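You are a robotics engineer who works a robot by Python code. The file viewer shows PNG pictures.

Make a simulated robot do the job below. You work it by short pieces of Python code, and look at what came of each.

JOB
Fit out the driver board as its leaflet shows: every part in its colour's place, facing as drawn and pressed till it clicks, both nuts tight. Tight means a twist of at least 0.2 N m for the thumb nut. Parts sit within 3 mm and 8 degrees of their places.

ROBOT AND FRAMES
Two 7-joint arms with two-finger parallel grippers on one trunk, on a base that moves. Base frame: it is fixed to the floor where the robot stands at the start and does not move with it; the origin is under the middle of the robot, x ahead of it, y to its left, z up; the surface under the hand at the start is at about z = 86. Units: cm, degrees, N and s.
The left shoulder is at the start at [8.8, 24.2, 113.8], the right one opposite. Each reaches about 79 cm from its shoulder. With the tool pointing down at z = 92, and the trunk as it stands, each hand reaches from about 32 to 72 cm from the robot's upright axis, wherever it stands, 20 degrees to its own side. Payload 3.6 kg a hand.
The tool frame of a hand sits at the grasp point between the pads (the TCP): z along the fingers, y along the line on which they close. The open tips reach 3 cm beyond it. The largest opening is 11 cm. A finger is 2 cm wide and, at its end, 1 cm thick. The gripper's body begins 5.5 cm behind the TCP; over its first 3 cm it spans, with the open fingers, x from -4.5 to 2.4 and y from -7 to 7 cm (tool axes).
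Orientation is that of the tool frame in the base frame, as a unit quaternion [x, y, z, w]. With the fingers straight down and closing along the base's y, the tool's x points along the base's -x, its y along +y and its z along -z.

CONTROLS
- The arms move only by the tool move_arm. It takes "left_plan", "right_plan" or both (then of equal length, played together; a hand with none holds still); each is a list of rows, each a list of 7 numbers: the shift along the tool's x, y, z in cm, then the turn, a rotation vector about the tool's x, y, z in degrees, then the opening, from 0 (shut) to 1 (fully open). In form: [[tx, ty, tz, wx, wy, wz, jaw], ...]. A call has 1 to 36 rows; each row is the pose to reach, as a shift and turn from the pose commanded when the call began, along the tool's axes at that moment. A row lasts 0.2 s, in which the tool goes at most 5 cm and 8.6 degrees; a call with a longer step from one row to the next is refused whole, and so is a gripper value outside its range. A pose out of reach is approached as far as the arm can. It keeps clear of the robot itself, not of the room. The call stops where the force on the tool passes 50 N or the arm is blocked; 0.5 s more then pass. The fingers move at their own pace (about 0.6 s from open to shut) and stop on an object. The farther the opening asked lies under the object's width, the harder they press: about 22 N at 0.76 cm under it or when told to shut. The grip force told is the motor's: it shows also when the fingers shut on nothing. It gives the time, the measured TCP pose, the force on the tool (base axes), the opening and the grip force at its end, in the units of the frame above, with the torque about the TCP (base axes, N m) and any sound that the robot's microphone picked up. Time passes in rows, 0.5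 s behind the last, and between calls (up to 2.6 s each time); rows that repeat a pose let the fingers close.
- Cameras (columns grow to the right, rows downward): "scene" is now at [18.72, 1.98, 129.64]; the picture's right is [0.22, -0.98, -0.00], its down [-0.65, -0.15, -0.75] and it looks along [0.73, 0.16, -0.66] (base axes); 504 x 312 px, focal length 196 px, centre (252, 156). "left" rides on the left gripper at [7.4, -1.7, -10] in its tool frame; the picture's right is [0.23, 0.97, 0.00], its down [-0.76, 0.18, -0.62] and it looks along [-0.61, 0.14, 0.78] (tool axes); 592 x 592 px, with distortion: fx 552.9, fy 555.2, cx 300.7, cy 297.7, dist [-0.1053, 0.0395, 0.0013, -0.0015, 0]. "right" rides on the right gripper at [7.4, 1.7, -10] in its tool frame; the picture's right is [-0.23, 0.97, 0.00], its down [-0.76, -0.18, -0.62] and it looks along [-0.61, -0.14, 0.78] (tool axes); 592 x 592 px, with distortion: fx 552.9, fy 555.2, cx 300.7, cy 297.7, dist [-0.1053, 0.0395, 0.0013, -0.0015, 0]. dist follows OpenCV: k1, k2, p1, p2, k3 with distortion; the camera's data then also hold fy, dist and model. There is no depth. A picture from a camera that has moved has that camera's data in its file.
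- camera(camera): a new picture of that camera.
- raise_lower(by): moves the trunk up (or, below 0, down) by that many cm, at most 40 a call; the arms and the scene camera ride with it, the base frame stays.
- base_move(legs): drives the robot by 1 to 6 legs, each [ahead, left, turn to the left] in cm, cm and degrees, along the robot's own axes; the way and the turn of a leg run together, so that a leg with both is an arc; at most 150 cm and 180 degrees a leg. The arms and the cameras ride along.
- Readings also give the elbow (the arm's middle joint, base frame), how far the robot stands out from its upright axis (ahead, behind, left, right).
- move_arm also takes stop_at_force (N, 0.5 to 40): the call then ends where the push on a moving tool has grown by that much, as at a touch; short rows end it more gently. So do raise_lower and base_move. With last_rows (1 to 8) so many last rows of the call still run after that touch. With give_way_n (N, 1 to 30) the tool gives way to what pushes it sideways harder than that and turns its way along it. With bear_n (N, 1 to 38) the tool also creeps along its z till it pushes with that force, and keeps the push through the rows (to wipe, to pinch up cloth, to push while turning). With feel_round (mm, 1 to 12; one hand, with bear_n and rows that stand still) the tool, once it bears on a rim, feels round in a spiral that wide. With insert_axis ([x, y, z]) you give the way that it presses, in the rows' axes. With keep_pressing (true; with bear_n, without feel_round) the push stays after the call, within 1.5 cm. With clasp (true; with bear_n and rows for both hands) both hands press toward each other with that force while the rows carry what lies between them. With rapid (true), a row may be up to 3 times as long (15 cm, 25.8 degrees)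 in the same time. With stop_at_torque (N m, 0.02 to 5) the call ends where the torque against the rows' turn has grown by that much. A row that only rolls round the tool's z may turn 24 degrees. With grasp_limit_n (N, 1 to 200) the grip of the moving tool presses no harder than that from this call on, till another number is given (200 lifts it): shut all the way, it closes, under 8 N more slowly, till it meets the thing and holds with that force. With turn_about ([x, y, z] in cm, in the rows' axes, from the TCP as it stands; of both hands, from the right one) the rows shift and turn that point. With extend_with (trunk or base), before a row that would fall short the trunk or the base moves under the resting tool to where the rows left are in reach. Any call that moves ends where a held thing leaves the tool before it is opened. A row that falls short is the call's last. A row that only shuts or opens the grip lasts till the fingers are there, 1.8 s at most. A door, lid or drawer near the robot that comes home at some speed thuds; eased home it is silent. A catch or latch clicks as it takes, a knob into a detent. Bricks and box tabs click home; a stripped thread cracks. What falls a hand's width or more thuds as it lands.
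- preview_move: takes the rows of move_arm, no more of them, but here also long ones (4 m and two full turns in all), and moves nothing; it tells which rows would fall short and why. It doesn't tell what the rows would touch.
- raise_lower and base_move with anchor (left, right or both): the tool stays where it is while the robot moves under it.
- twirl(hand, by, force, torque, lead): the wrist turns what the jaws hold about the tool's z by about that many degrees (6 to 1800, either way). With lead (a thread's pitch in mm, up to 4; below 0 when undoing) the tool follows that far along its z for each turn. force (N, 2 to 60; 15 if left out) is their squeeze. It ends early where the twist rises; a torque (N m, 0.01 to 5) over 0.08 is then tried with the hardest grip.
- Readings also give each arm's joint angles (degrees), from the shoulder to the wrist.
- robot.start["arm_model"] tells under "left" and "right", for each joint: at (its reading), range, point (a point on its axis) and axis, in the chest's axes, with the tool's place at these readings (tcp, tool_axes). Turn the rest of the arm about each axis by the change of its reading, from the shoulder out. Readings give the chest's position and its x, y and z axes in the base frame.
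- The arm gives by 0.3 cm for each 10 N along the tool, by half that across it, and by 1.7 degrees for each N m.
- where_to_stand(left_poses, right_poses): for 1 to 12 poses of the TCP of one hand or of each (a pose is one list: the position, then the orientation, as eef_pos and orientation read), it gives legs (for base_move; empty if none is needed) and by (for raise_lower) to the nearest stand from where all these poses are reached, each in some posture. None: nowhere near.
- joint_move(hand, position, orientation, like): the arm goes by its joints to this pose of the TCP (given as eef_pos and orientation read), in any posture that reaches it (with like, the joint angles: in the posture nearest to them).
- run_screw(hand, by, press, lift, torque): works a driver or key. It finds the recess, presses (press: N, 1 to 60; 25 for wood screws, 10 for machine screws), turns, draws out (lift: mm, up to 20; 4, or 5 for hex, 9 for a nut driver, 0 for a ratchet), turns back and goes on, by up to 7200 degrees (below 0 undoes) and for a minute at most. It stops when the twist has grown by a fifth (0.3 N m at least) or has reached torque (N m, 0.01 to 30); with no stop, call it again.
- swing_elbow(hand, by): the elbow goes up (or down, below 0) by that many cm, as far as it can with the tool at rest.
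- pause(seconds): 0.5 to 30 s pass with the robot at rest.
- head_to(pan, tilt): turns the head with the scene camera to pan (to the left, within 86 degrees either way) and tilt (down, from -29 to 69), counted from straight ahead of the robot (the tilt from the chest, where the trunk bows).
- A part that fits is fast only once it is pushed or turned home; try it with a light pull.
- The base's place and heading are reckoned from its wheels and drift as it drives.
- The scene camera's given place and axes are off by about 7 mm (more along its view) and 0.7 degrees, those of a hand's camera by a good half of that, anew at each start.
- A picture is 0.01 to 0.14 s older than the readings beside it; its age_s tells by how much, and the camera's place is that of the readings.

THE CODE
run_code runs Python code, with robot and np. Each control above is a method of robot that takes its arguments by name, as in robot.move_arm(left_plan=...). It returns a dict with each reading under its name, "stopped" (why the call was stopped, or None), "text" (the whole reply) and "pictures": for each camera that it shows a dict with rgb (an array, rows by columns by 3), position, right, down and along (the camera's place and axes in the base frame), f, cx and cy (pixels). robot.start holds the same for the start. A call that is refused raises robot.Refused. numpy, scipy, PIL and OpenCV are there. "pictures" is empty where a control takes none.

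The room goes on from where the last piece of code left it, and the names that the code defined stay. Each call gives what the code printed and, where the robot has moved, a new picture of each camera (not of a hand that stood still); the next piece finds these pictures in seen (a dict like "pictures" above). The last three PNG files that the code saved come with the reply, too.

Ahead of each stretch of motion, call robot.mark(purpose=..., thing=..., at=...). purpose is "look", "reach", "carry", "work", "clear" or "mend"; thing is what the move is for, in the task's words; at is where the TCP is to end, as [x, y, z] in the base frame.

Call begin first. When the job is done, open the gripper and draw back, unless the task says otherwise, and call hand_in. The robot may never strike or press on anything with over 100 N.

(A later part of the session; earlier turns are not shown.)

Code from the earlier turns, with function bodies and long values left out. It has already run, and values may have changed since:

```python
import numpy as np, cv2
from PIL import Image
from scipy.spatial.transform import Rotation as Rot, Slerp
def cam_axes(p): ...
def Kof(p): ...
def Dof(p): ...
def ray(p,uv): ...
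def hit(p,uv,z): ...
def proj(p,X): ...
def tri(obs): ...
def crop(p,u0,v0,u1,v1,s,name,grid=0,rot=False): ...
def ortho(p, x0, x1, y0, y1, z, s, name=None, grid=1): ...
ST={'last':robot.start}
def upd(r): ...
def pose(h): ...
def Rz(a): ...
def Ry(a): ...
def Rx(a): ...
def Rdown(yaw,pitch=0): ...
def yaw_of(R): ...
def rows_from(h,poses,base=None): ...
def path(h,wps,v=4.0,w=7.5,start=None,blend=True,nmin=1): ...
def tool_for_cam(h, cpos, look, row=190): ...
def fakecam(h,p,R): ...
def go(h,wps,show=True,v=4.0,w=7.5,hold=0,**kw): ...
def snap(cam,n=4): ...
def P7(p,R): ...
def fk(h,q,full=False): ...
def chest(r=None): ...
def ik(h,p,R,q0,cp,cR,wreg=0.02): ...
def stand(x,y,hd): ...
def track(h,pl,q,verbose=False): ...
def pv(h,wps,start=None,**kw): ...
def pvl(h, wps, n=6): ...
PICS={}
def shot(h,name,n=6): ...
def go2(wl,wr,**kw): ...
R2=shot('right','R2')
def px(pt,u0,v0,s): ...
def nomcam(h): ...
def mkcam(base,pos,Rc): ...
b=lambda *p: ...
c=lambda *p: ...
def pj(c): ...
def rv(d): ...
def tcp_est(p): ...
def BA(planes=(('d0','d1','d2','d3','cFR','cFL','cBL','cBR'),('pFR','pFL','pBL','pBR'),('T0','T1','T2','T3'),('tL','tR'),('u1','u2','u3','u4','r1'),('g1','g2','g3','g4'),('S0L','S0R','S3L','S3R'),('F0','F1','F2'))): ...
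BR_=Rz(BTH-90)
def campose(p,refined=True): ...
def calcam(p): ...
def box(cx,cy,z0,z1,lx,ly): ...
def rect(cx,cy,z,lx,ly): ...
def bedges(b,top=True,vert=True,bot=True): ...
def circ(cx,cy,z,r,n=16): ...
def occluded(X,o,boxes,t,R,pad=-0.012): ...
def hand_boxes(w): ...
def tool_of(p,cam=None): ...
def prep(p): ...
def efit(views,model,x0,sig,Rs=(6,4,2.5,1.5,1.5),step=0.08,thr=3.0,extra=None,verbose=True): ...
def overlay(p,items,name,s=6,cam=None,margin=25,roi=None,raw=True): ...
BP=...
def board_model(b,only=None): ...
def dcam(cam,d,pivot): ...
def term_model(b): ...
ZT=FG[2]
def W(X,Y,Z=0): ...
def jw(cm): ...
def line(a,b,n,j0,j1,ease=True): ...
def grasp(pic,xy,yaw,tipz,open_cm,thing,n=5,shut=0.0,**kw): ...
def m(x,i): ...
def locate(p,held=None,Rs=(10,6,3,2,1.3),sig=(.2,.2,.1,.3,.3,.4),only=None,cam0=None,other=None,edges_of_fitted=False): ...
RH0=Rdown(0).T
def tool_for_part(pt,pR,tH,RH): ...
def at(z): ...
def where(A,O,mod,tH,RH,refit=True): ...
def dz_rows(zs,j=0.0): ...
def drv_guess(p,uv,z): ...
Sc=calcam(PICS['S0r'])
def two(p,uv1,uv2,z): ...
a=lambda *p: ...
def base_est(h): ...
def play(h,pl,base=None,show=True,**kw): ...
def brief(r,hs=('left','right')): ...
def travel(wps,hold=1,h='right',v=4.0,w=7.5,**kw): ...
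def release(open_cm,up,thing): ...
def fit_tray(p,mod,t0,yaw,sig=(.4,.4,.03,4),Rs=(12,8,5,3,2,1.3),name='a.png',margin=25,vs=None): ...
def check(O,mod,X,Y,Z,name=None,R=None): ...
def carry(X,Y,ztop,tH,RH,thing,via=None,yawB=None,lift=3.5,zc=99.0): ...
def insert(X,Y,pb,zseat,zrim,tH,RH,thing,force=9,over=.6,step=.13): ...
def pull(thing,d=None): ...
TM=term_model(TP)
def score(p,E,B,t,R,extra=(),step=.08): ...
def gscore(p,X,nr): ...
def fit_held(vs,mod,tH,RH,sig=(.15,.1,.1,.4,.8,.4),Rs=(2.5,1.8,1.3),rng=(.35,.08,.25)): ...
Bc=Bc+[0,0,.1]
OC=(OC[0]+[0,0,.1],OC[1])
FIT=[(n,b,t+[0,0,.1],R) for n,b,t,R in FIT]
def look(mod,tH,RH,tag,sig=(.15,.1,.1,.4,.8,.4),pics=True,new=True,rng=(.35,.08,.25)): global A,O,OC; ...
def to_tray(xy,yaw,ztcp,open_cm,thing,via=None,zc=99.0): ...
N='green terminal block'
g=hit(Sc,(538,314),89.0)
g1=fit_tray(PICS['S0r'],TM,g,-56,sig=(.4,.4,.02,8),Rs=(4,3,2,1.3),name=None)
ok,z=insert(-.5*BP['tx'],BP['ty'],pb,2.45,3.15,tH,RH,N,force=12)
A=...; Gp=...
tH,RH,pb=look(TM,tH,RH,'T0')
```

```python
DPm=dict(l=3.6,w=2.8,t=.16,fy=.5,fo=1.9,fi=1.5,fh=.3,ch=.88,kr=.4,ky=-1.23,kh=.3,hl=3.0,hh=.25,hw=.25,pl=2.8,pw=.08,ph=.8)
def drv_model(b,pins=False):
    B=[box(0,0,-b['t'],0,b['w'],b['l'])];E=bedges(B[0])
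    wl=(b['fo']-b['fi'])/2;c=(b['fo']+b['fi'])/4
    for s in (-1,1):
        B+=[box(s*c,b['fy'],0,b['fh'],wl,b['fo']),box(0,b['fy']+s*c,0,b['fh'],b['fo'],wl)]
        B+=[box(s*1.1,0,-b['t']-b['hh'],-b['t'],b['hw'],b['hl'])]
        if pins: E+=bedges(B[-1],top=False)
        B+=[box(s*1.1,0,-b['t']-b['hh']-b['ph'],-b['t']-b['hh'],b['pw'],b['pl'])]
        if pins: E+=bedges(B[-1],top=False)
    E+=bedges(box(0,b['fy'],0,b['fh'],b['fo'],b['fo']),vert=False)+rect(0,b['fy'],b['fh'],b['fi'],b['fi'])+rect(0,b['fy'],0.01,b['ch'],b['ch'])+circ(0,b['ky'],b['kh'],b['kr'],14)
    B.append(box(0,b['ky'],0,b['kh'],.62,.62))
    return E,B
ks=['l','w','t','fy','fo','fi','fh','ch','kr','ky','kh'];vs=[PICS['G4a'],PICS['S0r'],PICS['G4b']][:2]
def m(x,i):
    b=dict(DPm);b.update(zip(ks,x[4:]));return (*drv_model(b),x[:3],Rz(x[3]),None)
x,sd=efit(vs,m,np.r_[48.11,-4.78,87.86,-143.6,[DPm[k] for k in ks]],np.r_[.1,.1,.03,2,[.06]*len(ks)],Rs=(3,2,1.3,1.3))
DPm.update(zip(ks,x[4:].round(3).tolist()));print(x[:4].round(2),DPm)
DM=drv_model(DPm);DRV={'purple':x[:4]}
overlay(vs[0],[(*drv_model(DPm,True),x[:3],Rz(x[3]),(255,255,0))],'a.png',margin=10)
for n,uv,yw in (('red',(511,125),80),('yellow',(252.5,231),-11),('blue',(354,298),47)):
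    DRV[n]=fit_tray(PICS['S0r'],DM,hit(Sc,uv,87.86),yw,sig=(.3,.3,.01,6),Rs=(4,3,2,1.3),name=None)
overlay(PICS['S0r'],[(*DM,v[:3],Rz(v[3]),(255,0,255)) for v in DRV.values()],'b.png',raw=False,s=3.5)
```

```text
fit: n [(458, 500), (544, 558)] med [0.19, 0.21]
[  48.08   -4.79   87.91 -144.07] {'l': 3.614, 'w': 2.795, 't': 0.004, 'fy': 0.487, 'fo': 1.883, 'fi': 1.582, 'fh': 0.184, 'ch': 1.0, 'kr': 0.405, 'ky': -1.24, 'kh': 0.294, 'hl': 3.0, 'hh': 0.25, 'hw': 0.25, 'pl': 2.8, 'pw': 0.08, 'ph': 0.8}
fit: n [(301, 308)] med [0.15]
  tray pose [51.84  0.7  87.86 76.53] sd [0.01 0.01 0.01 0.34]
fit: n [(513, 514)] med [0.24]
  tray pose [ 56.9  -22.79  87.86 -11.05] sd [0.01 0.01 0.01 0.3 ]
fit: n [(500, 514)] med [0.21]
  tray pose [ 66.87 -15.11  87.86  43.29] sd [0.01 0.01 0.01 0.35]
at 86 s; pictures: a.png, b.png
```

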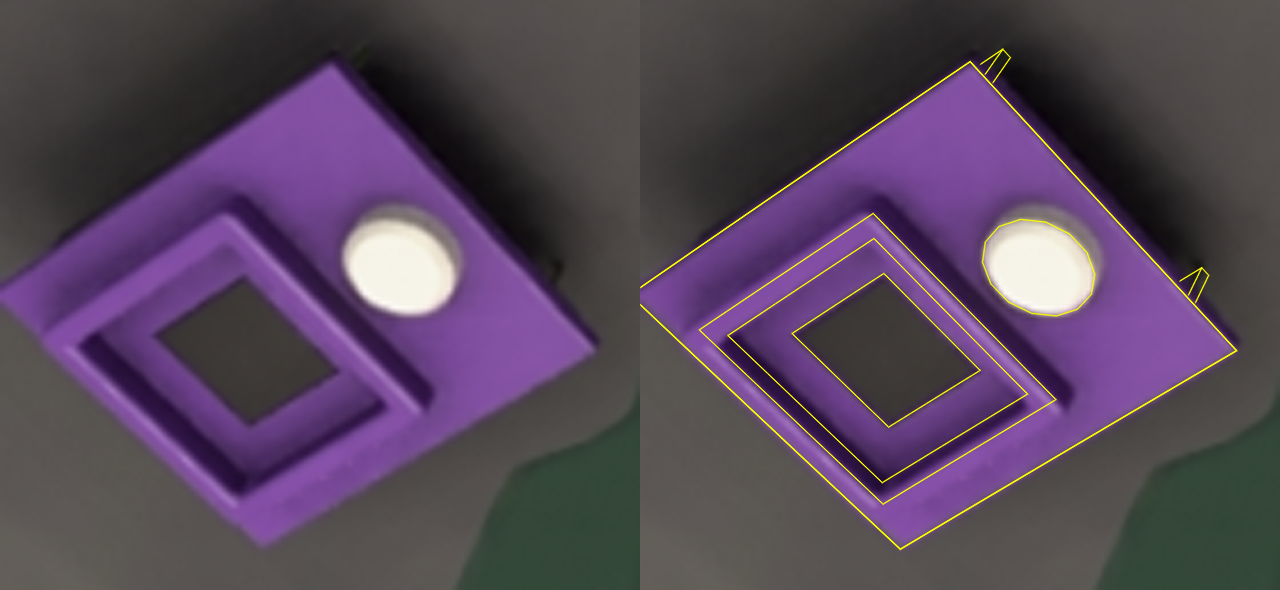

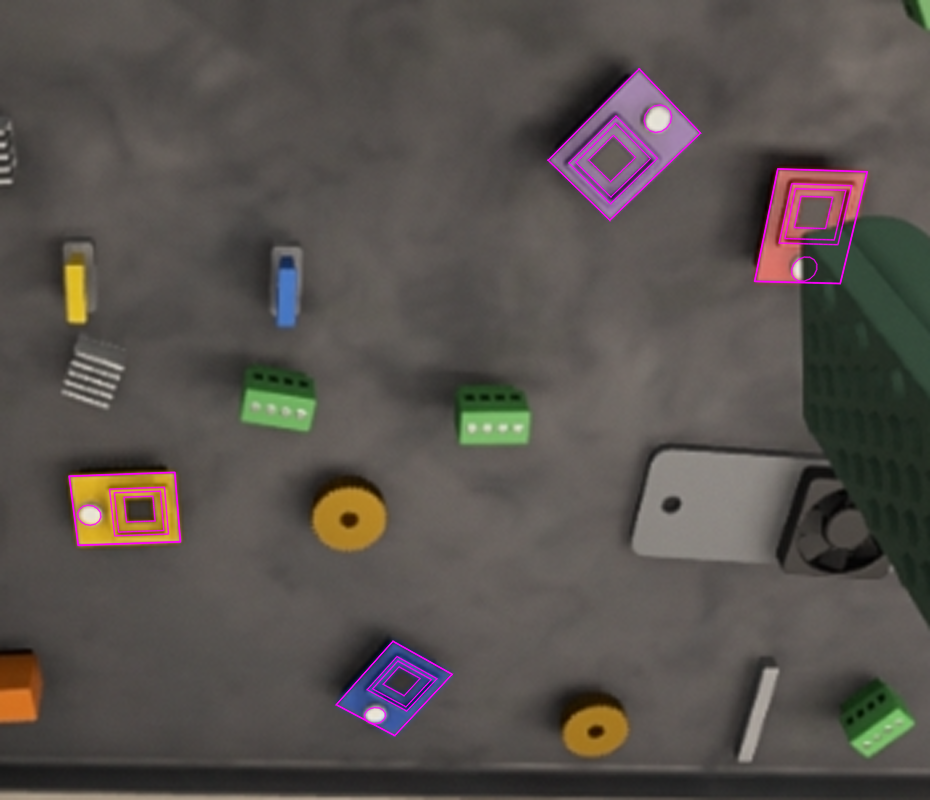

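```python
DPm.update(l=3.6,w=2.8,t=.16,fh=.3,fo=1.94,fi=1.54,fy=.5,ch=.9,kr=.4,ky=-1.24,kh=.3);DM=drv_model(DPm)
ok,z=insert(-1.5*BP['tx'],BP['ty'],pb,2.45,3.15,tH,RH,N,force=12)
if ok and pull(N):
    FIT.append(('T0',TM[1],W(-1.5*BP['tx'],BP['ty'],2.45),BR_))
    release(2.6,5.5,N)
    N='purple driver module';d=DRV['purple']
    to_tray(d[:2],d[3],93.3,5.6,N,via=[[71,32],[61,4]])
    A=shot('right','Dpa');Gp=fit_tray(A,DM,np.r_[d[:2],87.97],d[3],sig=(.4,.4,.06,4))
    O=shot('left','O');O['cam']=OC;check(O,TM,-1.5*BP['tx'],BP['ty'],2.45)
```

```text
t=89.2 stop=stopped in row 11 (right hand): the force on the tool changed by as much as was asked; the commanded pose now 
 right pos [72.53, 54.57, 92.93] yaw -79.3 tilt [-0.1  0.7] F [-1.2, -0.5, 1.8] M [0.01, -0.01, 0.0] w 1.08 gf 21.6 q [85, 13, -89, 55, -127, 98, -58]
  origin height now 3.34 (seat 2.45, rim 3.15)
at 89 s; pictures: scene, right
```

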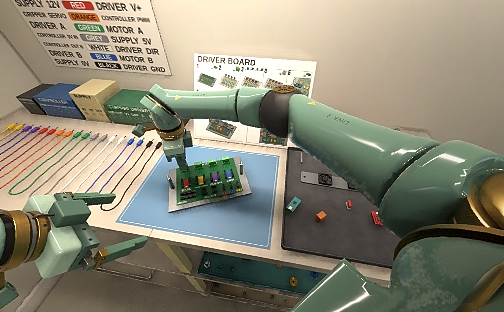

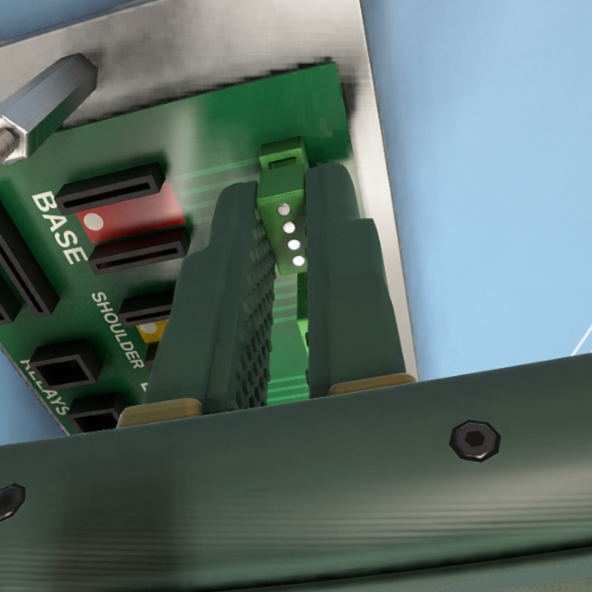

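```python
tH,RH,pb=look(TM,tH,RH,'T0b',rng=(.1,.04,.1))
```

```text
fit: n [(543, 572)] med [0.18]
  cam shift [-0.06  0.07 -0.21 -0.4  -0.05  0.04] sd [0.01 0.01 0.02 0.07 0.12 0.05]
fit: n [(1856, 1947)] med [0.31]
  cam shift [-0.02 -0.01  0.01 -0.03 -0.03 -0.01] sd [0.02 0.01 0.01 0.03 0.04 0.04]
fit: n [(76, 79), (7, 7)] med [0.25, 0.46]
  grid [0.01 0.   0.  ] in tool [-0.14  0.01  1.56  0.05 -0.15  0.06] sd [0.02 0.01 0.04 0.26 0.27 0.32]
part in board [-6.591  5.173  3.126] [-0.08 -0.32 -0.04] tool [72.43 54.62 92.68]
at 89 s; pictures: fit.png
```

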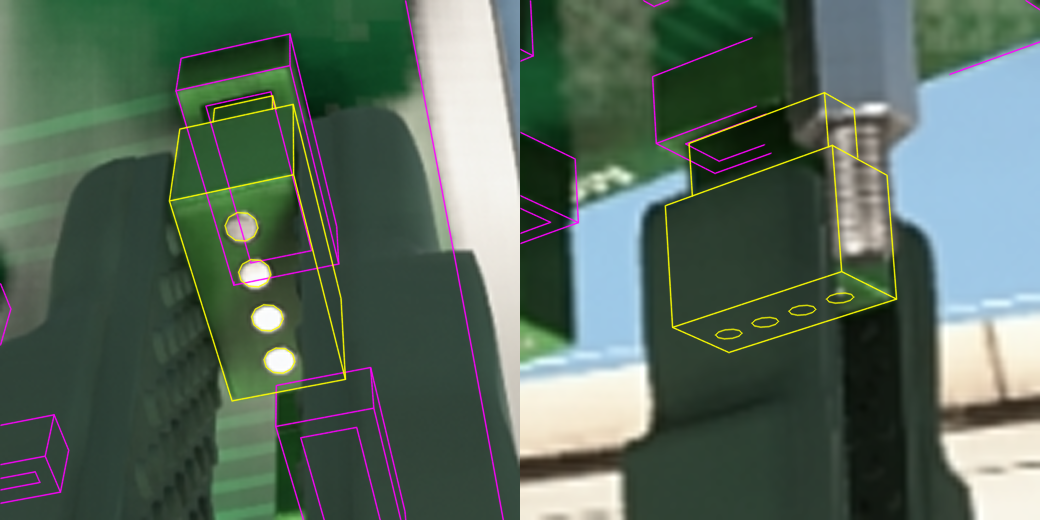

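```python
robot.mark(purpose='work',thing=N,at=[72.4,54.6,92.0])
r=upd(robot.move_arm(right_plan=[[0,0,0,0,0,0,0]]*3,bear_n=12,feel_round=2));brief(r,('right',))
```

```text
t=91.9 stop=stopped in row 3 (right hand): it sank and bears again, or is held from two sides; the commanded pose is now t
 right pos [72.5, 54.63, 92.2] yaw -79.3 tilt [-0.3  0.9] F [-0.77, 1.96, 6.03] M [-0.13, -0.02, 0.02] w 1.08 gf 21.5 q [85, 12, -89, 54, -127, 97, -58]
 the right tool went since the first touch: [-0.05, 0.05, -0.63]
 heard: snap
at 92 s; pictures: scene, right
```

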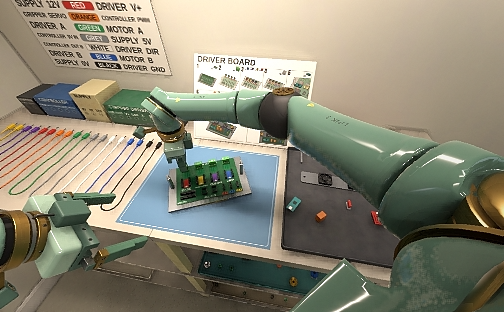

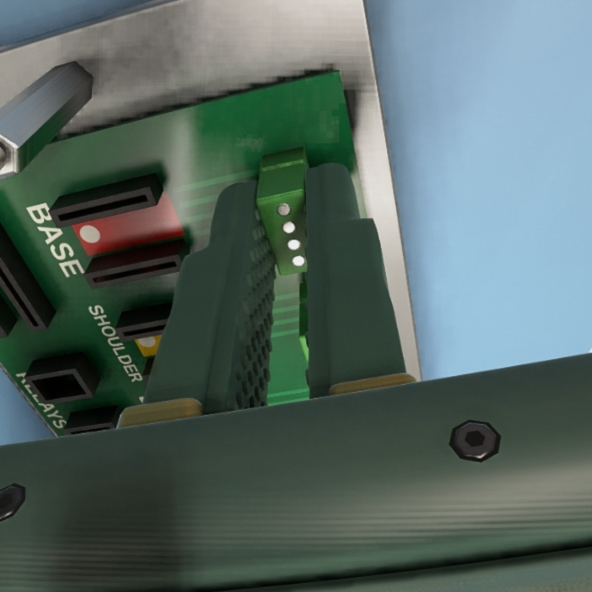

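```python
if pull(N):
    FIT.append(('T0',TM[1],W(-1.5*BP['tx'],BP['ty'],2.45),BR_))
    release(2.6,5.5,N)
    N='purple driver module';d=DRV['purple']
    to_tray(d[:2],d[3],93.3,5.6,N,via=[[71,32],[61,4]])
    A=shot('right','Dpa');Gp=fit_tray(A,DM,np.r_[d[:2],87.97],d[3],sig=(.4,.4,.06,4))
    O=shot('left','O');O['cam']=OC;check(O,TM,-1.5*BP['tx'],BP['ty'],2.45)
```

```text
pull [-2.34, 0.17, -4.37] rose 0.00 None
t=100.2 stop=None
 right pos [47.82, -4.84, 92.86] yaw -144.1 tilt [-0.1  0.3] F [-0.3, 0.3, 0.4] M [0.0, 0.0, 0.01] w 5.60 gf 0.0 q [84, 140, -111, 134, -124, 73, -30]
fit: n [(343, 489)] med [0.37]
  tray pose [  48.03   -4.73   87.96 -143.92] sd [0.01 0.   0.02 0.15]
fit: n [(88, 89)] med [0.42]
  seat z [2.417] [0.011]
at 100 s; pictures: scene, right, a.png
```

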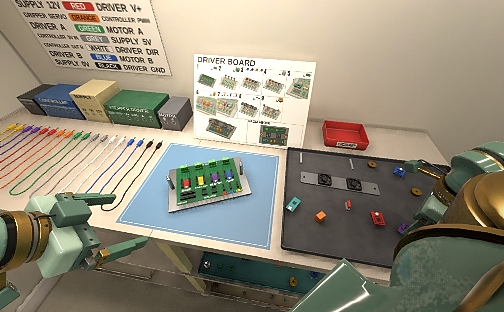

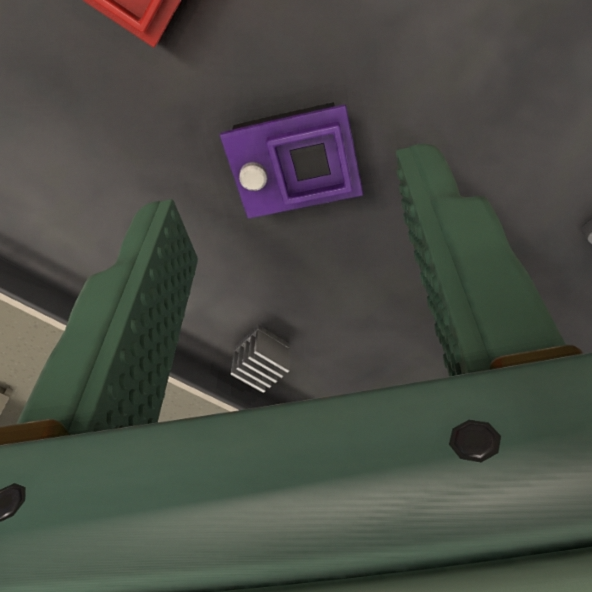

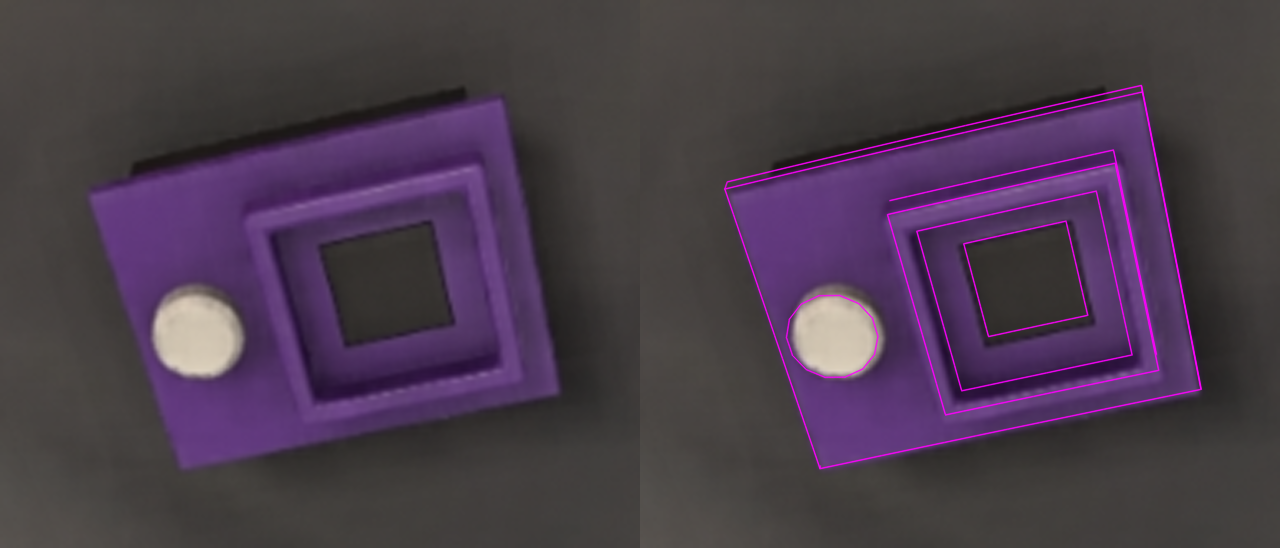

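```python
DPm.update(ch=1.0,ky=-1.2,fi=1.56,fo=1.96)
ks=['l','w','fy','fo','fi','fh','ch','kr','ky','kh'];vs=[A,PICS['G4a'],PICS['S0r']]
def m(x,i):
    b=dict(DPm);b.update(zip(ks,x[12:]));return (*drv_model(b),x[4*i:4*i+3],Rz(x[4*i+3]),None)
x,sd=efit(vs,m,np.r_[Gp+[0.0,-.04,0,0],DRV['purple'],DRV['purple'],[DPm[k] for k in ks]],np.r_[[.1,.1,.05,2]*3,[.03]*len(ks)],Rs=(2,1.5,1.3,1.3))
DPm.update(zip(ks,x[12:].round(3).tolist()));print(x[:12].round(2),DPm)
Gp=x[:4];DM=drv_model(DPm)
ims=[overlay(vs[i],[(*drv_model(DPm,True),x[4*i:4*i+3],Rz(x[4*i+3]),(255,255,0))],None,margin=10,raw=False,s=4.2) for i in (0,1)]
Image.fromarray(np.concatenate([cv2.resize(i,(650,540)) for i in ims],1)).save('a.png')
```

```text
fit: n [(460, 500), (426, 466), (465, 501)] med [0.19, 0.28, 0.25]
[  48.     -4.75   87.97 -144.15   48.05   -4.75   87.96 -143.98   48.1
   -4.79   87.9  -144.04] {'l': 3.592, 'w': 2.775, 't': 0.16, 'fy': 0.495, 'fo': 2.026, 'fi': 1.683, 'fh': 0.312, 'ch': 1.004, 'kr': 0.405, 'ky': -1.202, 'kh': 0.259, 'hl': 3.0, 'hh': 0.25, 'hw': 0.25, 'pl': 2.8, 'pw': 0.08, 'ph': 0.8}
at 100 s; pictures: a.png
```

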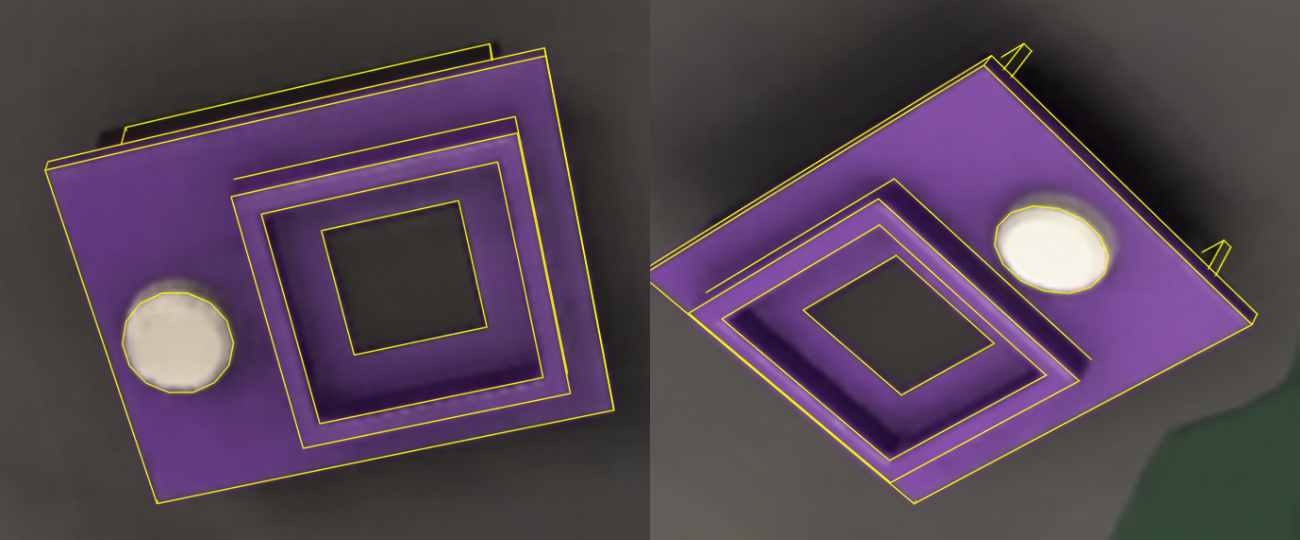

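```python
DPm.update(l=3.6,w=2.8,fy=.5,fo=2.0,fi=1.66,fh=.3,ch=1.0,kr=.4,ky=-1.2,kh=.27,pl=3.0,hl=3.2);DM=drv_model(DPm)
BP.update(sl=3.45,sli=3.07,ml=4.3)
ks=[k for k in BP if k not in ('pw','pd','h')];vs=[PICS[n] for n in ('T2a','T1a','T0a','R2')]
for p in vs: p.setdefault('cam',campose(p))
if not R2.get('up'): R2['cam']=(R2['cam'][0]+[0,0,.1],R2['cam'][1]);R2['up']=1
def m(x,i):
    b=dict(BP);b.update(zip(ks,x[24:]));return (*board_model(b),Bc,BR_,dcam(vs[i]['cam'],x[6*i:6*i+6],Bc))
x,sd=efit(vs,m,np.r_[np.zeros(24),[BP[k] for k in ks]],np.r_[[.05,.05,.05,.1,.1,.1]*4,[.06]*len(ks)],Rs=(2,1.5,1.2),step=.15,extra=lambda i:[f[1:] for f in FIT[:i+2]] if i<3 else [])
print({k:round(float(v),3) for k,v in zip(ks,x[24:])})
b=dict(BP);b.update(zip(ks,x[24:]))
overlay(vs[2],[(*board_model(b),Bc,BR_,(255,0,255))],'a.png',cam=dcam(vs[2]['cam'],x[12:18],Bc),roi=(0,120,260,440),raw=False)
BPn=b
```

```text
fit: n [(742, 804), (757, 812), (590, 625), (1846, 2011)] med [0.16, 0.17, 0.16, 0.17]
{'tx': 4.398, 'ty': 5.104, 'tl': 2.372, 'tw': 1.176, 'tli': 1.93, 'twi': 0.744, 'sy': -0.001, 'sg': 1.1, 'sl': 3.429, 'sw': 0.584, 'sli': 3.059, 'swi': 0.17, 'mx': -6.237, 'my': -4.744, 'mg': 0.751, 'ml': 4.286, 'k0': -1.5, 'k1': 1.4, 'ky': -4.697, 'kw': 1.461, 'kl': 2.048, 'kwi': 1.046, 'kli': 1.651, 'f0': 4.199, 'fp': 2.102, 'fy': -4.695, 'fl': 1.935, 'fw': 0.585}
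at 100 s; pictures: a.png
```

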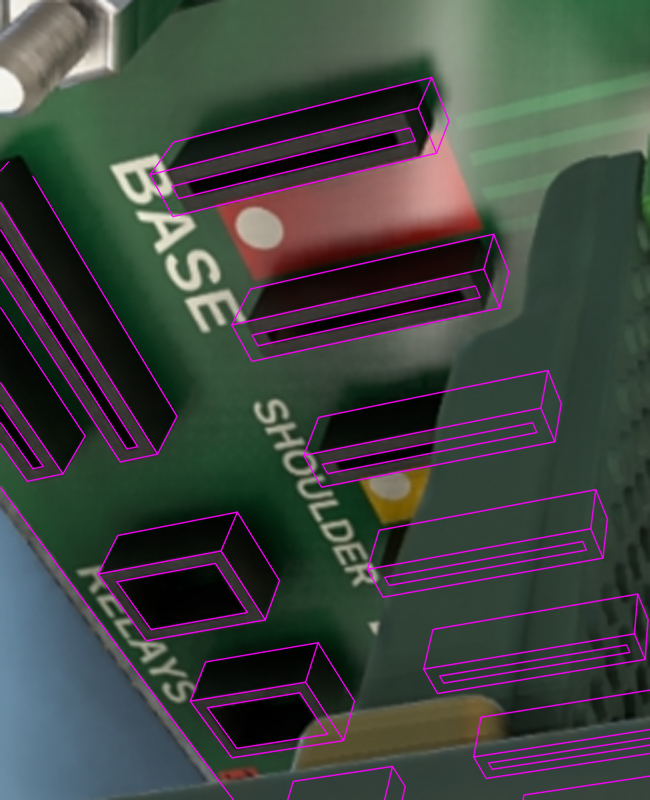

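```python
BP.update(tx=4.4,ty=5.1,tl=2.36,tw=1.17,tli=1.93,twi=.74,sy=0,sg=1.1,sl=3.06,sw=.585,sli=2.65,swi=.17,mx=-6.2,my=-4.72,mg=.75,ml=4.26,k0=-1.5,k1=1.4,ky=-4.7,kw=1.46,kl=2.05,kwi=1.05,kli=1.65,f0=4.2,fp=2.1,fy=-4.7,fl=1.95,fw=.585)
ks=['mx','my','ml','mg','sl','sli','fl'];vs=[PICS[n] for n in ('T2a','T1a','T0a','R2')]
def m(x,i):
    b=dict(BP);b.update(zip(ks,x[24:]));return (*board_model(b),Bc,BR_,dcam(vs[i]['cam'],x[6*i:6*i+6],Bc))
x,sd=efit(vs,m,np.r_[np.zeros(24),[BP[k] for k in ks]],np.r_[[.05,.05,.05,.1,.1,.1]*4,[.06]*len(ks)],Rs=(2,1.3),step=.15,extra=lambda i:[f[1:] for f in FIT[:i+2]] if i<3 else [])
BP.update({k:round(float(v),3) for k,v in zip(ks,x[24:])});print({k:BP[k] for k in ks})
FIT=[(n,b,W((int(n[1])-1.5)*4.4,5.1,2.43),R) for n,b,t,R in FIT]
DPm.update(hl=3.05,hw=.5,hh=.4,pl=2.55,pw=.1,ph=.65);DM=drv_model(DPm)
r=grasp(A,Gp[:2],Gp[3],87.46,4.8,N)
tH=np.array([0,0,ZT-.5]);RH=RH0
carry(2.2,0,2.06+.9,tH,RH,N,via=[[60,3],[70,28]])
tH,RH,pb=look(DM,tH,RH,'Dp')
crop(O,260,140,360,220,9,'a.png',rot=True)
```

```text
fit: n [(747, 765), (757, 774), (588, 599), (1844, 1914)] med [0.17, 0.18, 0.17, 0.17]
{'mx': -6.233, 'my': -4.748, 'ml': 4.276, 'mg': 0.751, 'sl': 3.04, 'sli': 2.655, 'fl': 1.937}
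t=102.2 stop=None
 right pos [48.16, -4.69, 90.11] yaw -144.3 tilt [ 0.  -0.1] F [-0.24, -0.41, 0.43] M [-0.02, 0.01, 0.0] w 3.49 gf 21.6 q [85, 137, -117, 132, -128, 69, -26]
t=106.4 stop=None
 right pos [68.77, 45.06, 93.15] yaw -79.4 tilt [0.2 0.1] F [-0.6, -1.7, -0.8] M [0.01, 0.02, -0.02] w 3.49 gf 22.5 q [83, 34, -87, 88, -133, 102, -48]
fit: n [(674, 684)] med [0.24]
  cam shift [-0.   -0.   -0.05 -0.19 -0.13  0.17] sd [0.   0.   0.01 0.05 0.07 0.03]
fit: n [(1568, 1618)] med [0.26]
  cam shift [-0.01 -0.02  0.01  0.04 -0.04  0.03] sd [0.02 0.01 0.01 0.04 0.04 0.05]
fit: n [(374, 406), (260, 291)] med [0.32, 0.44]
  grid [-0.1  0.  -0. ] in tool [-0.1  -0.    2.16 -0.08 -0.23 -0.25] sd [0.   0.   0.01 0.24 0.17 0.15]
part in board [ 2.116 -0.238  2.85 ] [ 0.39 -0.4   0.31] tool [68.73 45.05 93.01]
at 106 s; pictures: scene, right, fit.png, a.png
```

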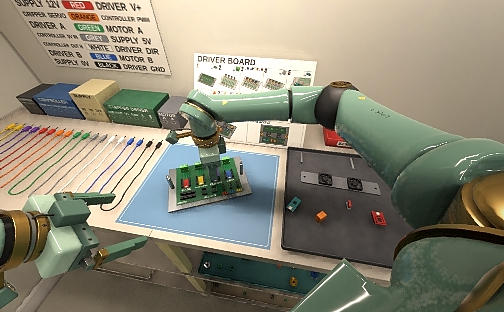

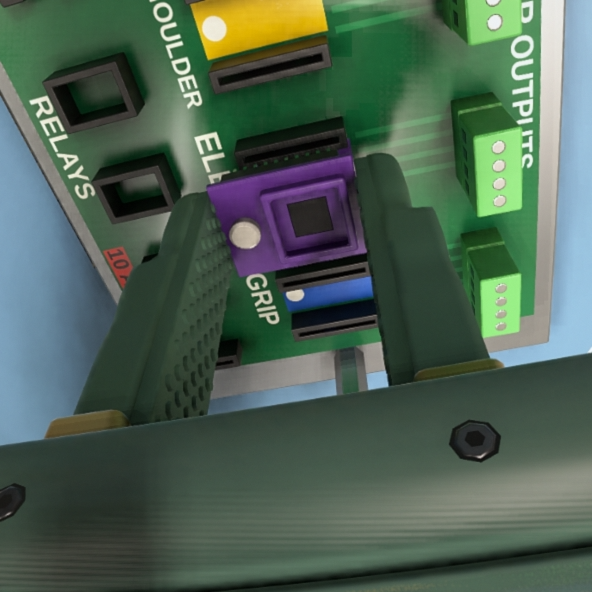

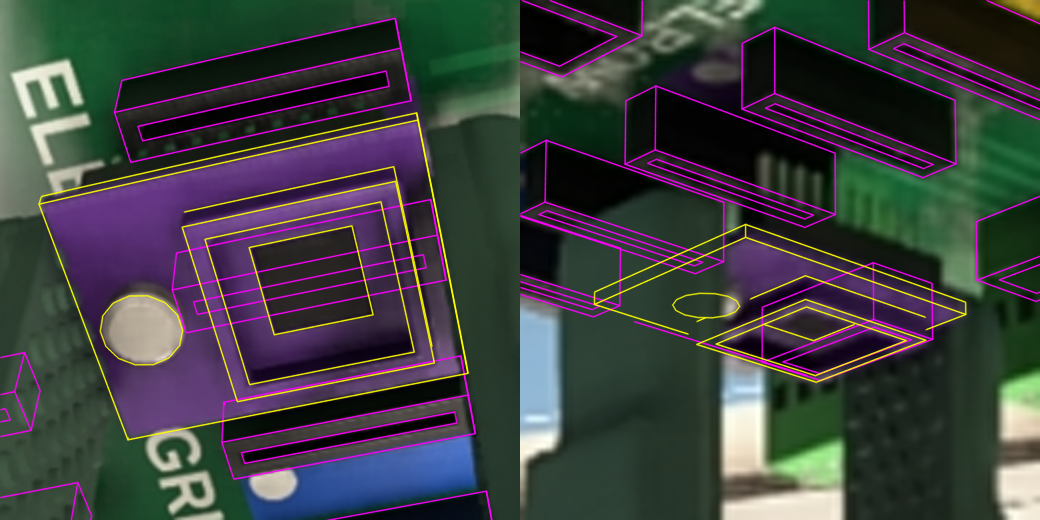

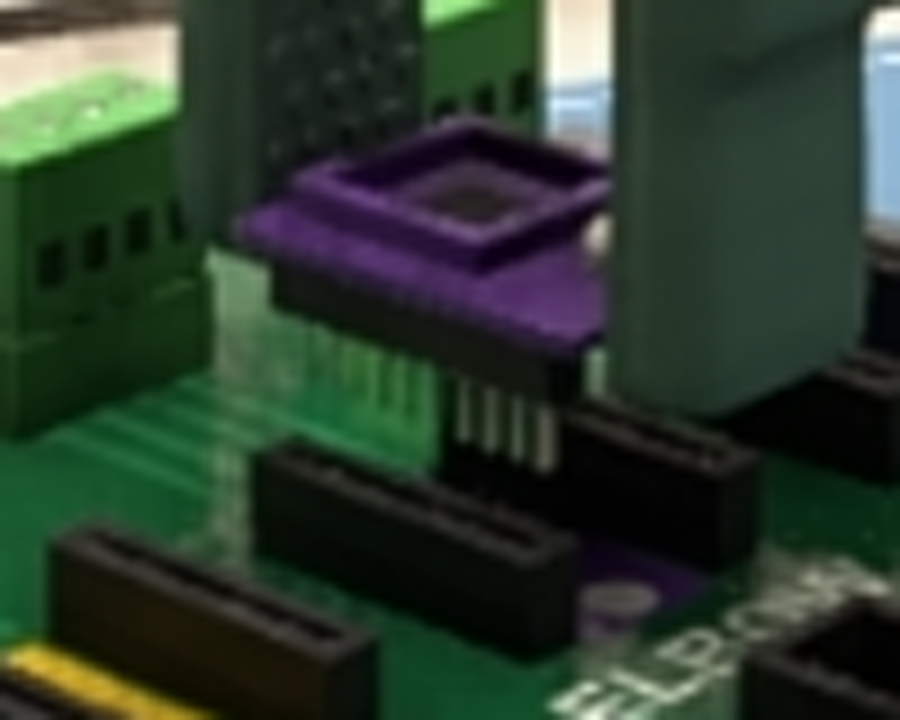

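```python
def approach(X,Y,pb,z1,tH,RH,thing):
    cur=tool_of(A);at=lambda z:tool_for_part(W(X,Y,z),BR_,tH,RH);z0=pb[2]
    robot.mark(purpose='carry',thing=thing,at=[float(v) for v in at(z1)[0]])
    return play('right',[(*at(z),0) for z in (z0-(z0-z1)*.3,z0-(z0-z1)*.75,z1)],cur,show=False)
def insert(X,Y,pb,zseat,zrim,tH,RH,thing,force=12,over=.8,step=.13):
    cur=tool_of(A);at=lambda z:tool_for_part(W(X,Y,z),BR_,tH,RH)
    z0=pb[2];z1=min(z0,zrim+.22)
    zs=([z0-(z0-z1)*.3,z0-(z0-z1)*.7] if z0-z1>.15 else [])+[z1,z1-.05]+list(np.arange(z1-.05-step,zseat-over,-step))
    robot.mark(purpose='work',thing=thing,at=[float(v) for v in at(zseat)[0]])
    z00=ST['last']['right_eef_pos'][2]
    r=play('right',[(*at(z),0) for z in zs],cur,stop_at_force=force)
    zn=z0+r['right_eef_pos'][2]-z00;print('  origin height now about %.2f (seat %.2f, rim %.2f)'%(zn,zseat,zrim))
    return ('snap' in str(r.get('heard')) or 'click' in str(r.get('heard'))),zn
def feel(thing,mm=2,n=12):
    robot.mark(purpose='work',thing=thing,at=ST['last']['right_eef_pos'])
    r=upd(robot.move_arm(right_plan=[[0,0,0,0,0,0,0]]*3,bear_n=n,feel_round=mm));brief(r,('right',))
    return 'snap' in str(r.get('heard')) or 'click' in str(r.get('heard'))
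approach(2.2,0,pb,2.06+.25,tH,RH,N)
tH,RH,pb=look(DM,tH,RH,'Dp2',rng=(.04,0,.05),sig=(.05,.05,.05,.3,.3,.3),pics=False)
if np.hypot(pb[0]-2.2,pb[1])<.15:
    ok,z=insert(2.2,0,pb,1.35,2.06,tH,RH,N)
    tH,RH,pb=look(DM,tH,RH,'Dp3',rng=(.04,0,.1))
```

```text
fit: n [(701, 709)] med [0.24]
  cam shift [ 0.07 -0.   -0.03 -0.33 -0.14  0.11] sd [0.   0.   0.01 0.05 0.07 0.03]
fit: n [(1525, 1572)] med [0.26]
  cam shift [-0.    0.02 -0.02 -0.01 -0.01  0.02] sd [0.02 0.01 0.01 0.04 0.04 0.04]
fit: n [(376, 406), (266, 291)] med [0.34, 0.39]
  grid [-0.  0.  0.] in tool [-0.1  -0.01  2.17 -0.05 -0.1  -0.01] sd [0.   0.   0.01 0.21 0.15 0.14]
part in board [2.366 0.053 2.309] [-0.27 -0.5   0.26] tool [69.08 44.86 92.48]
at 107 s; pictures: scene, right
```

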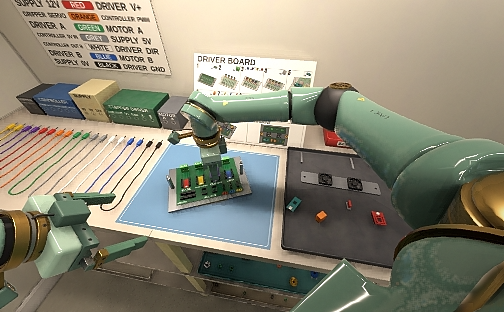

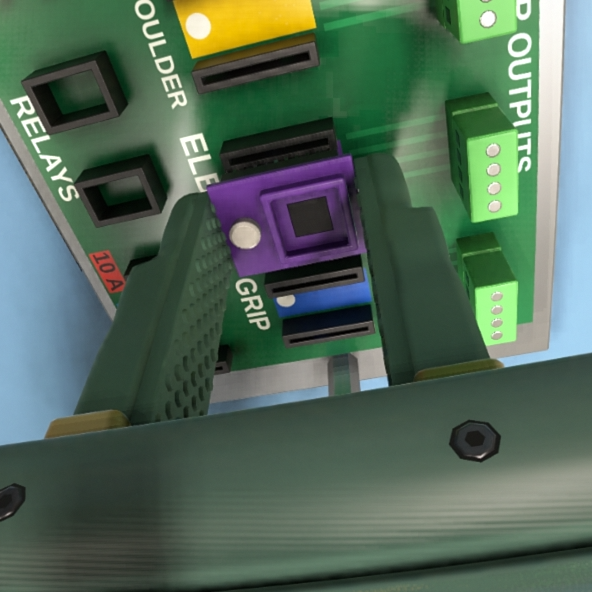

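```python
def aim(X,Y,pb,tH,RH,rot):
    cur=tool_of(A);pR=cur[1]@RH;e=Rot.from_matrix(BR_@pR.T).as_rotvec(degrees=True)
    e=np.array([e[0],e[1],0])*(np.hypot(e[0],e[1])>1.0 and rot)+np.array([0,0,e[2]])*(abs(e[2])>.45)
    pR2=rv(e)@pR
    return cur,pR2
def approach(X,Y,pb,z1,tH,RH,thing,dep):
    cur,pR=aim(X,Y,pb,tH,RH,True);off=(pR@[0,0,-dep])*[1,1,0];at=lambda z:tool_for_part(W(X,Y,z)-off,pR,tH,RH);z0=pb[2]
    robot.mark(purpose='carry',thing=thing,at=[float(v) for v in at(z1)[0]])
    return play('right',[(*at(z),0) for z in (z0-(z0-z1)*.3,z0-(z0-z1)*.75,z1)],cur,show=False)
def insert(X,Y,pb,zseat,zrim,tH,RH,thing,force=12,over=.8,step=.13):
    cur,pR=aim(X,Y,pb,tH,RH,True);off=(pR@[0,0,-(zrim-BP['h'])])*[1,1,0];at=lambda z:tool_for_part(W(X,Y,z)-off,pR,tH,RH)
    z0=pb[2];z1=min(z0,zrim+.22)
    zs=([z0-(z0-z1)*.3,z0-(z0-z1)*.7] if z0-z1>.15 else [])+[z1,z1-.05]+list(np.arange(z1-.05-step,zseat-over,-step))
    robot.mark(purpose='work',thing=thing,at=[float(v) for v in at(zseat)[0]])
    z00=ST['last']['right_eef_pos'][2]
    r=play('right',[(*at(z),0) for z in zs],cur,stop_at_force=force)
    zn=z0+r['right_eef_pos'][2]-z00;print('  origin height now about %.2f (seat %.2f, rim %.2f)'%(zn,zseat,zrim))
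    return ('snap' in str(r.get('heard')) or 'click' in str(r.get('heard'))),zn
ok,z=insert(2.2,0,pb,1.35,2.06,tH,RH,N,force=10)
tH,RH,pb=look(DM,tH,RH,'Dp3',rng=(.04,0,.1))
```

```text
t=109.7 stop=stopped in row 10 (right hand): the force on the tool changed by as much as was asked; the commanded pose now 
 right pos [69.13, 45.0, 92.1] yaw -79.3 tilt [-0.6  0. ] F [-0.5, -0.3, 1.1] M [-0.03, 0.04, 0.0] w 3.49 gf 22.4 q [82, 33, -87, 86, -132, 101, -48]
  origin height now about 1.86 (seat 1.35, rim 2.06)
fit: n [(707, 711)] med [0.24]
  cam shift [-0.12  0.02 -0.07 -0.33 -0.17  0.05] sd [0.   0.   0.01 0.05 0.07 0.03]
fit: n [(1456, 1520)] med [0.25]
  cam shift [-0.02 -0.01  0.03  0.01 -0.01 -0.01] sd [0.02 0.01 0.01 0.04 0.04 0.04]
fit: n [(363, 406), (261, 291)] med [0.34, 0.4]
  grid [-0.  0.  0.] in tool [-0.1  -0.01  2.17 -0.11  0.04 -0.03] sd [0.   0.   0.01 0.24 0.17 0.15]
part in board [2.193 0.02  1.883] [-0.17 -0.54  0.27] tool [69.02 45.03 92.05]
at 110 s; pictures: scene, right, fit.png
```

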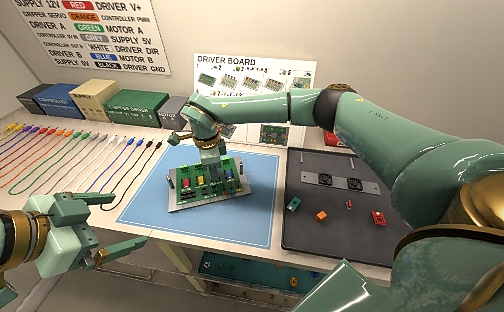

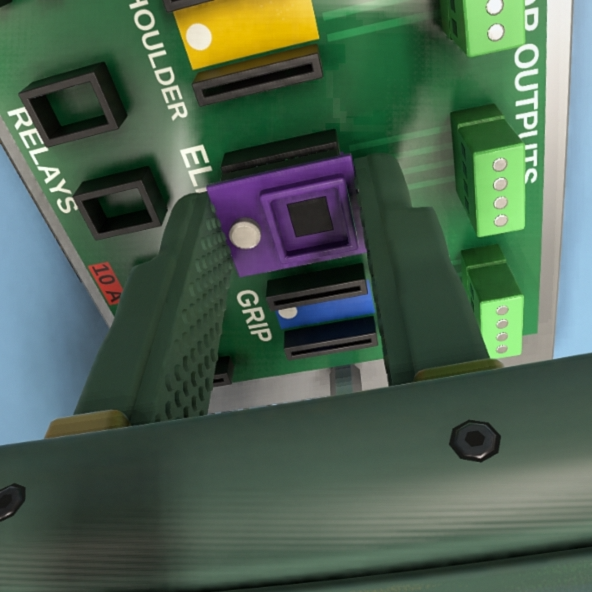

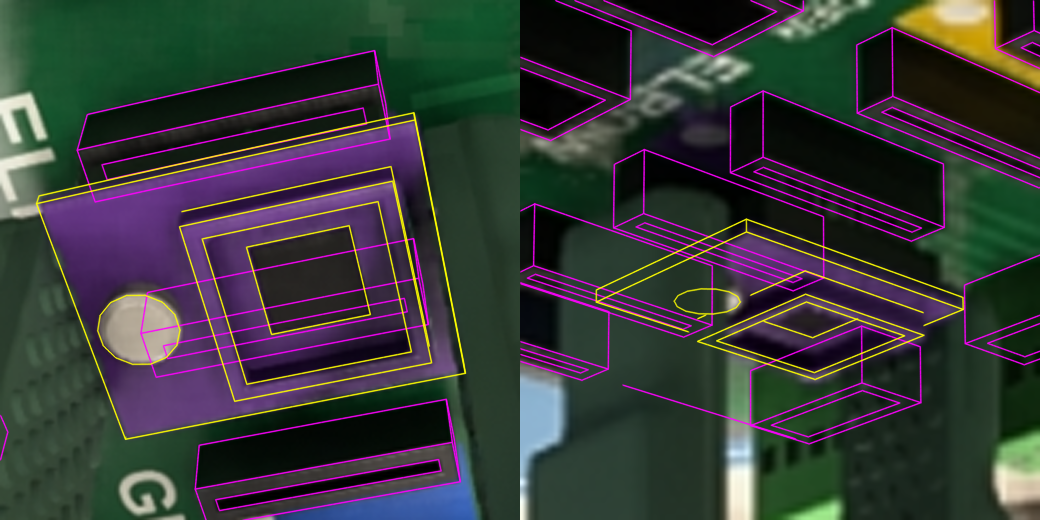

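```python
ims=[]
for tag in ('Dp','Dp2','Dp3'):
    p=PICS[tag+'o'];a=PICS[tag+'a'];t,R=tool_of(a);pt,pR=t+R@tH,R@RH
    im=p['rgb'][145:195,295:345].astype(float);im=(255*(im/255)**.55).astype('u1')
    q=dict(p);q['rgb']=(255*(p['rgb']/255.)**.55).astype('u1')
    o=overlay(q,[(*drv_model(DPm,True),pt,pR,(255,255,0))],None,s=9,roi=(295,140,345,190))
    ims.append(np.concatenate([o[:,:450],o[:,450:]],0)[::-1,::-1])
Image.fromarray(np.concatenate(ims,1)).save('a.png')
```

```text
at 110 s; pictures: a.png
```

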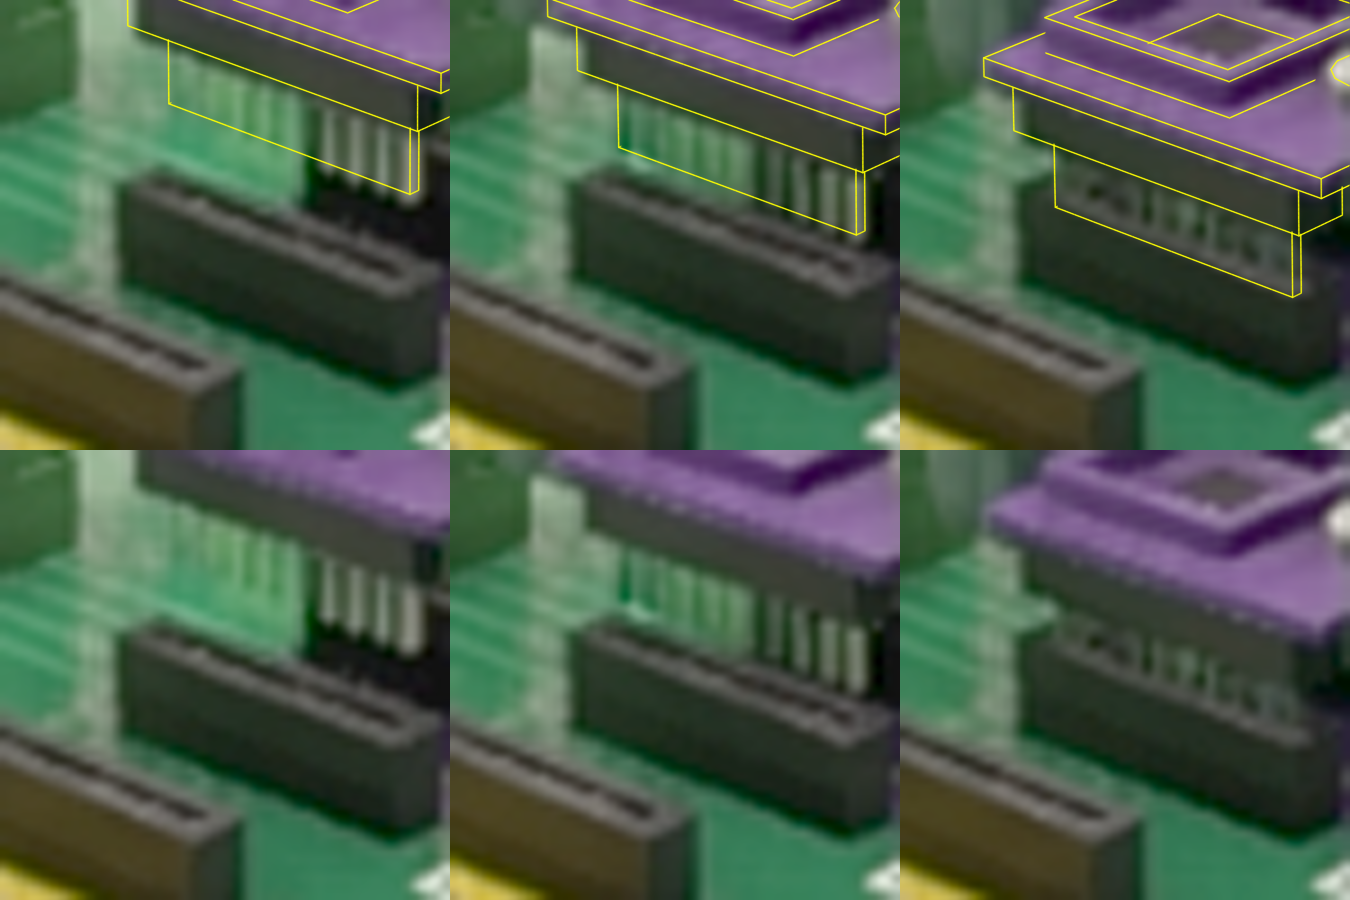

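```python
robot.mark(purpose='work',thing=N,at=[69.1,45.0,91.55])
r=upd(robot.move_arm(right_plan=dz_rows(np.arange(.15,1.35,.12)),stop_at_force=24));brief(r,('right',))
tH,RH,pb=look(DM,tH,RH,'Dp4',rng=(.04,0,.3))
```

```text
t=112.1 stop=None
 right pos [69.08, 45.06, 91.77] yaw -79.4 tilt [-0.   0.2] F [-2.7, -5.0, 22.0] M [-0.21, -0.04, 0.01] w 3.49 gf 21.5 q [81, 33, -87, 86, -133, 100, -48]
 heard: snap
fit: n [(685, 691)] med [0.23]
  cam shift [-0.02 -0.03 -0.09 -0.34 -0.13  0.13] sd [0.   0.   0.   0.05 0.07 0.03]
fit: n [(1401, 1481)] med [0.25]
  cam shift [-0.1  -0.09  0.06  0.   -0.07 -0.03] sd [0.02 0.01 0.01 0.04 0.04 0.05]
fit: n [(352, 406), (264, 289)] med [0.32, 0.37]
  grid [-0.  0. -0.] in tool [-0.1  -0.01  2.18 -0.04 -0.01  0.04] sd [0.   0.   0.01 0.24 0.17 0.15]
part in board [2.193 0.016 1.541] [ 0.37 -0.54  0.21] tool [69.   45.03 91.71]
at 112 s; pictures: scene, right, fit.png
```

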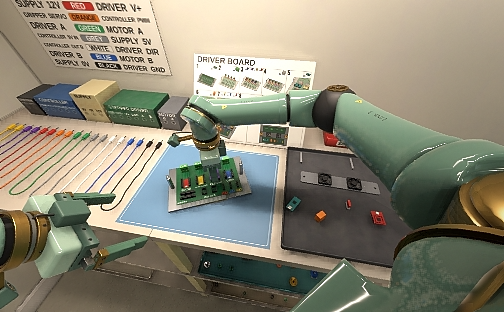

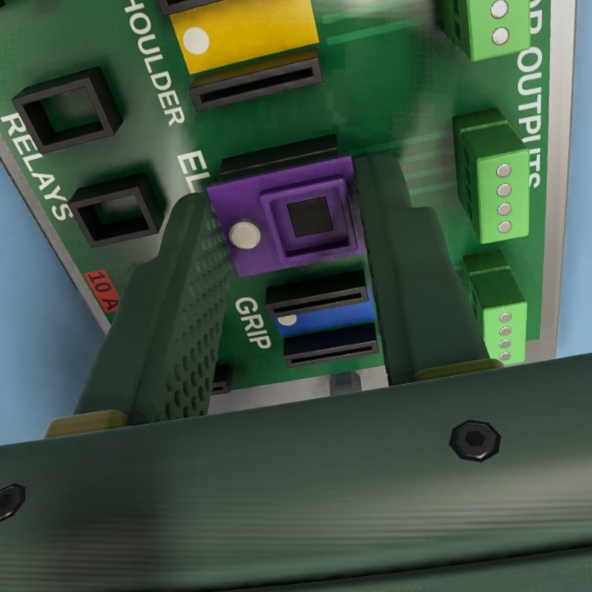

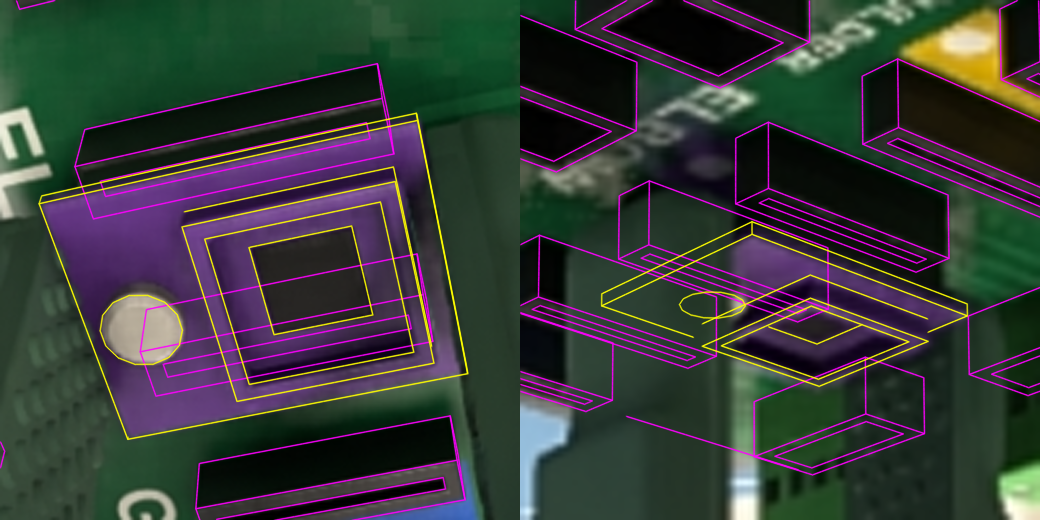

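```python
def pull(thing,d=None):
    r=ST['last'];f=r.get('right_mean force',r['right_ft_force'])[2];d=d or max(f,0)*.036+.17
    z0=r['right_eef_pos'][2]
    r=upd(robot.move_arm(right_plan=dz_rows([-d*.6,-d,-d,-d])));print('  pull',r['right_mean force'],'rose %.2f'%(r['right_eef_pos'][2]-z0),r.get('heard'))
    return r['right_mean force'][2]<-1.0 and r['right_eef_pos'][2]-z0<.15
if pull(N):
    FIT.append(('S2',DM[1],W(2.2,0,1.54),BR_))
    release(4.6,5.5,N)
    N='red driver module';d=DRV['red']
    to_tray(d[:2],d[3]-180,93.3,5.6,N,via=[[68,28],[60,6]])
    A=shot('right','Dra');Gp=fit_tray(A,DM,np.r_[d[:2],87.97],d[3],sig=(.4,.4,.06,4))
    O=shot('left','O');locate(O,cam0=OC,Rs=(4,2,1.3),sig=(.1,)*6);OC=O['cam'];check(O,DM,2.2,0,1.54,'b.png')
```

```text
pull [-1.79, -1.5, 1.39] rose 0.00 None
at 113 s; pictures: scene
```

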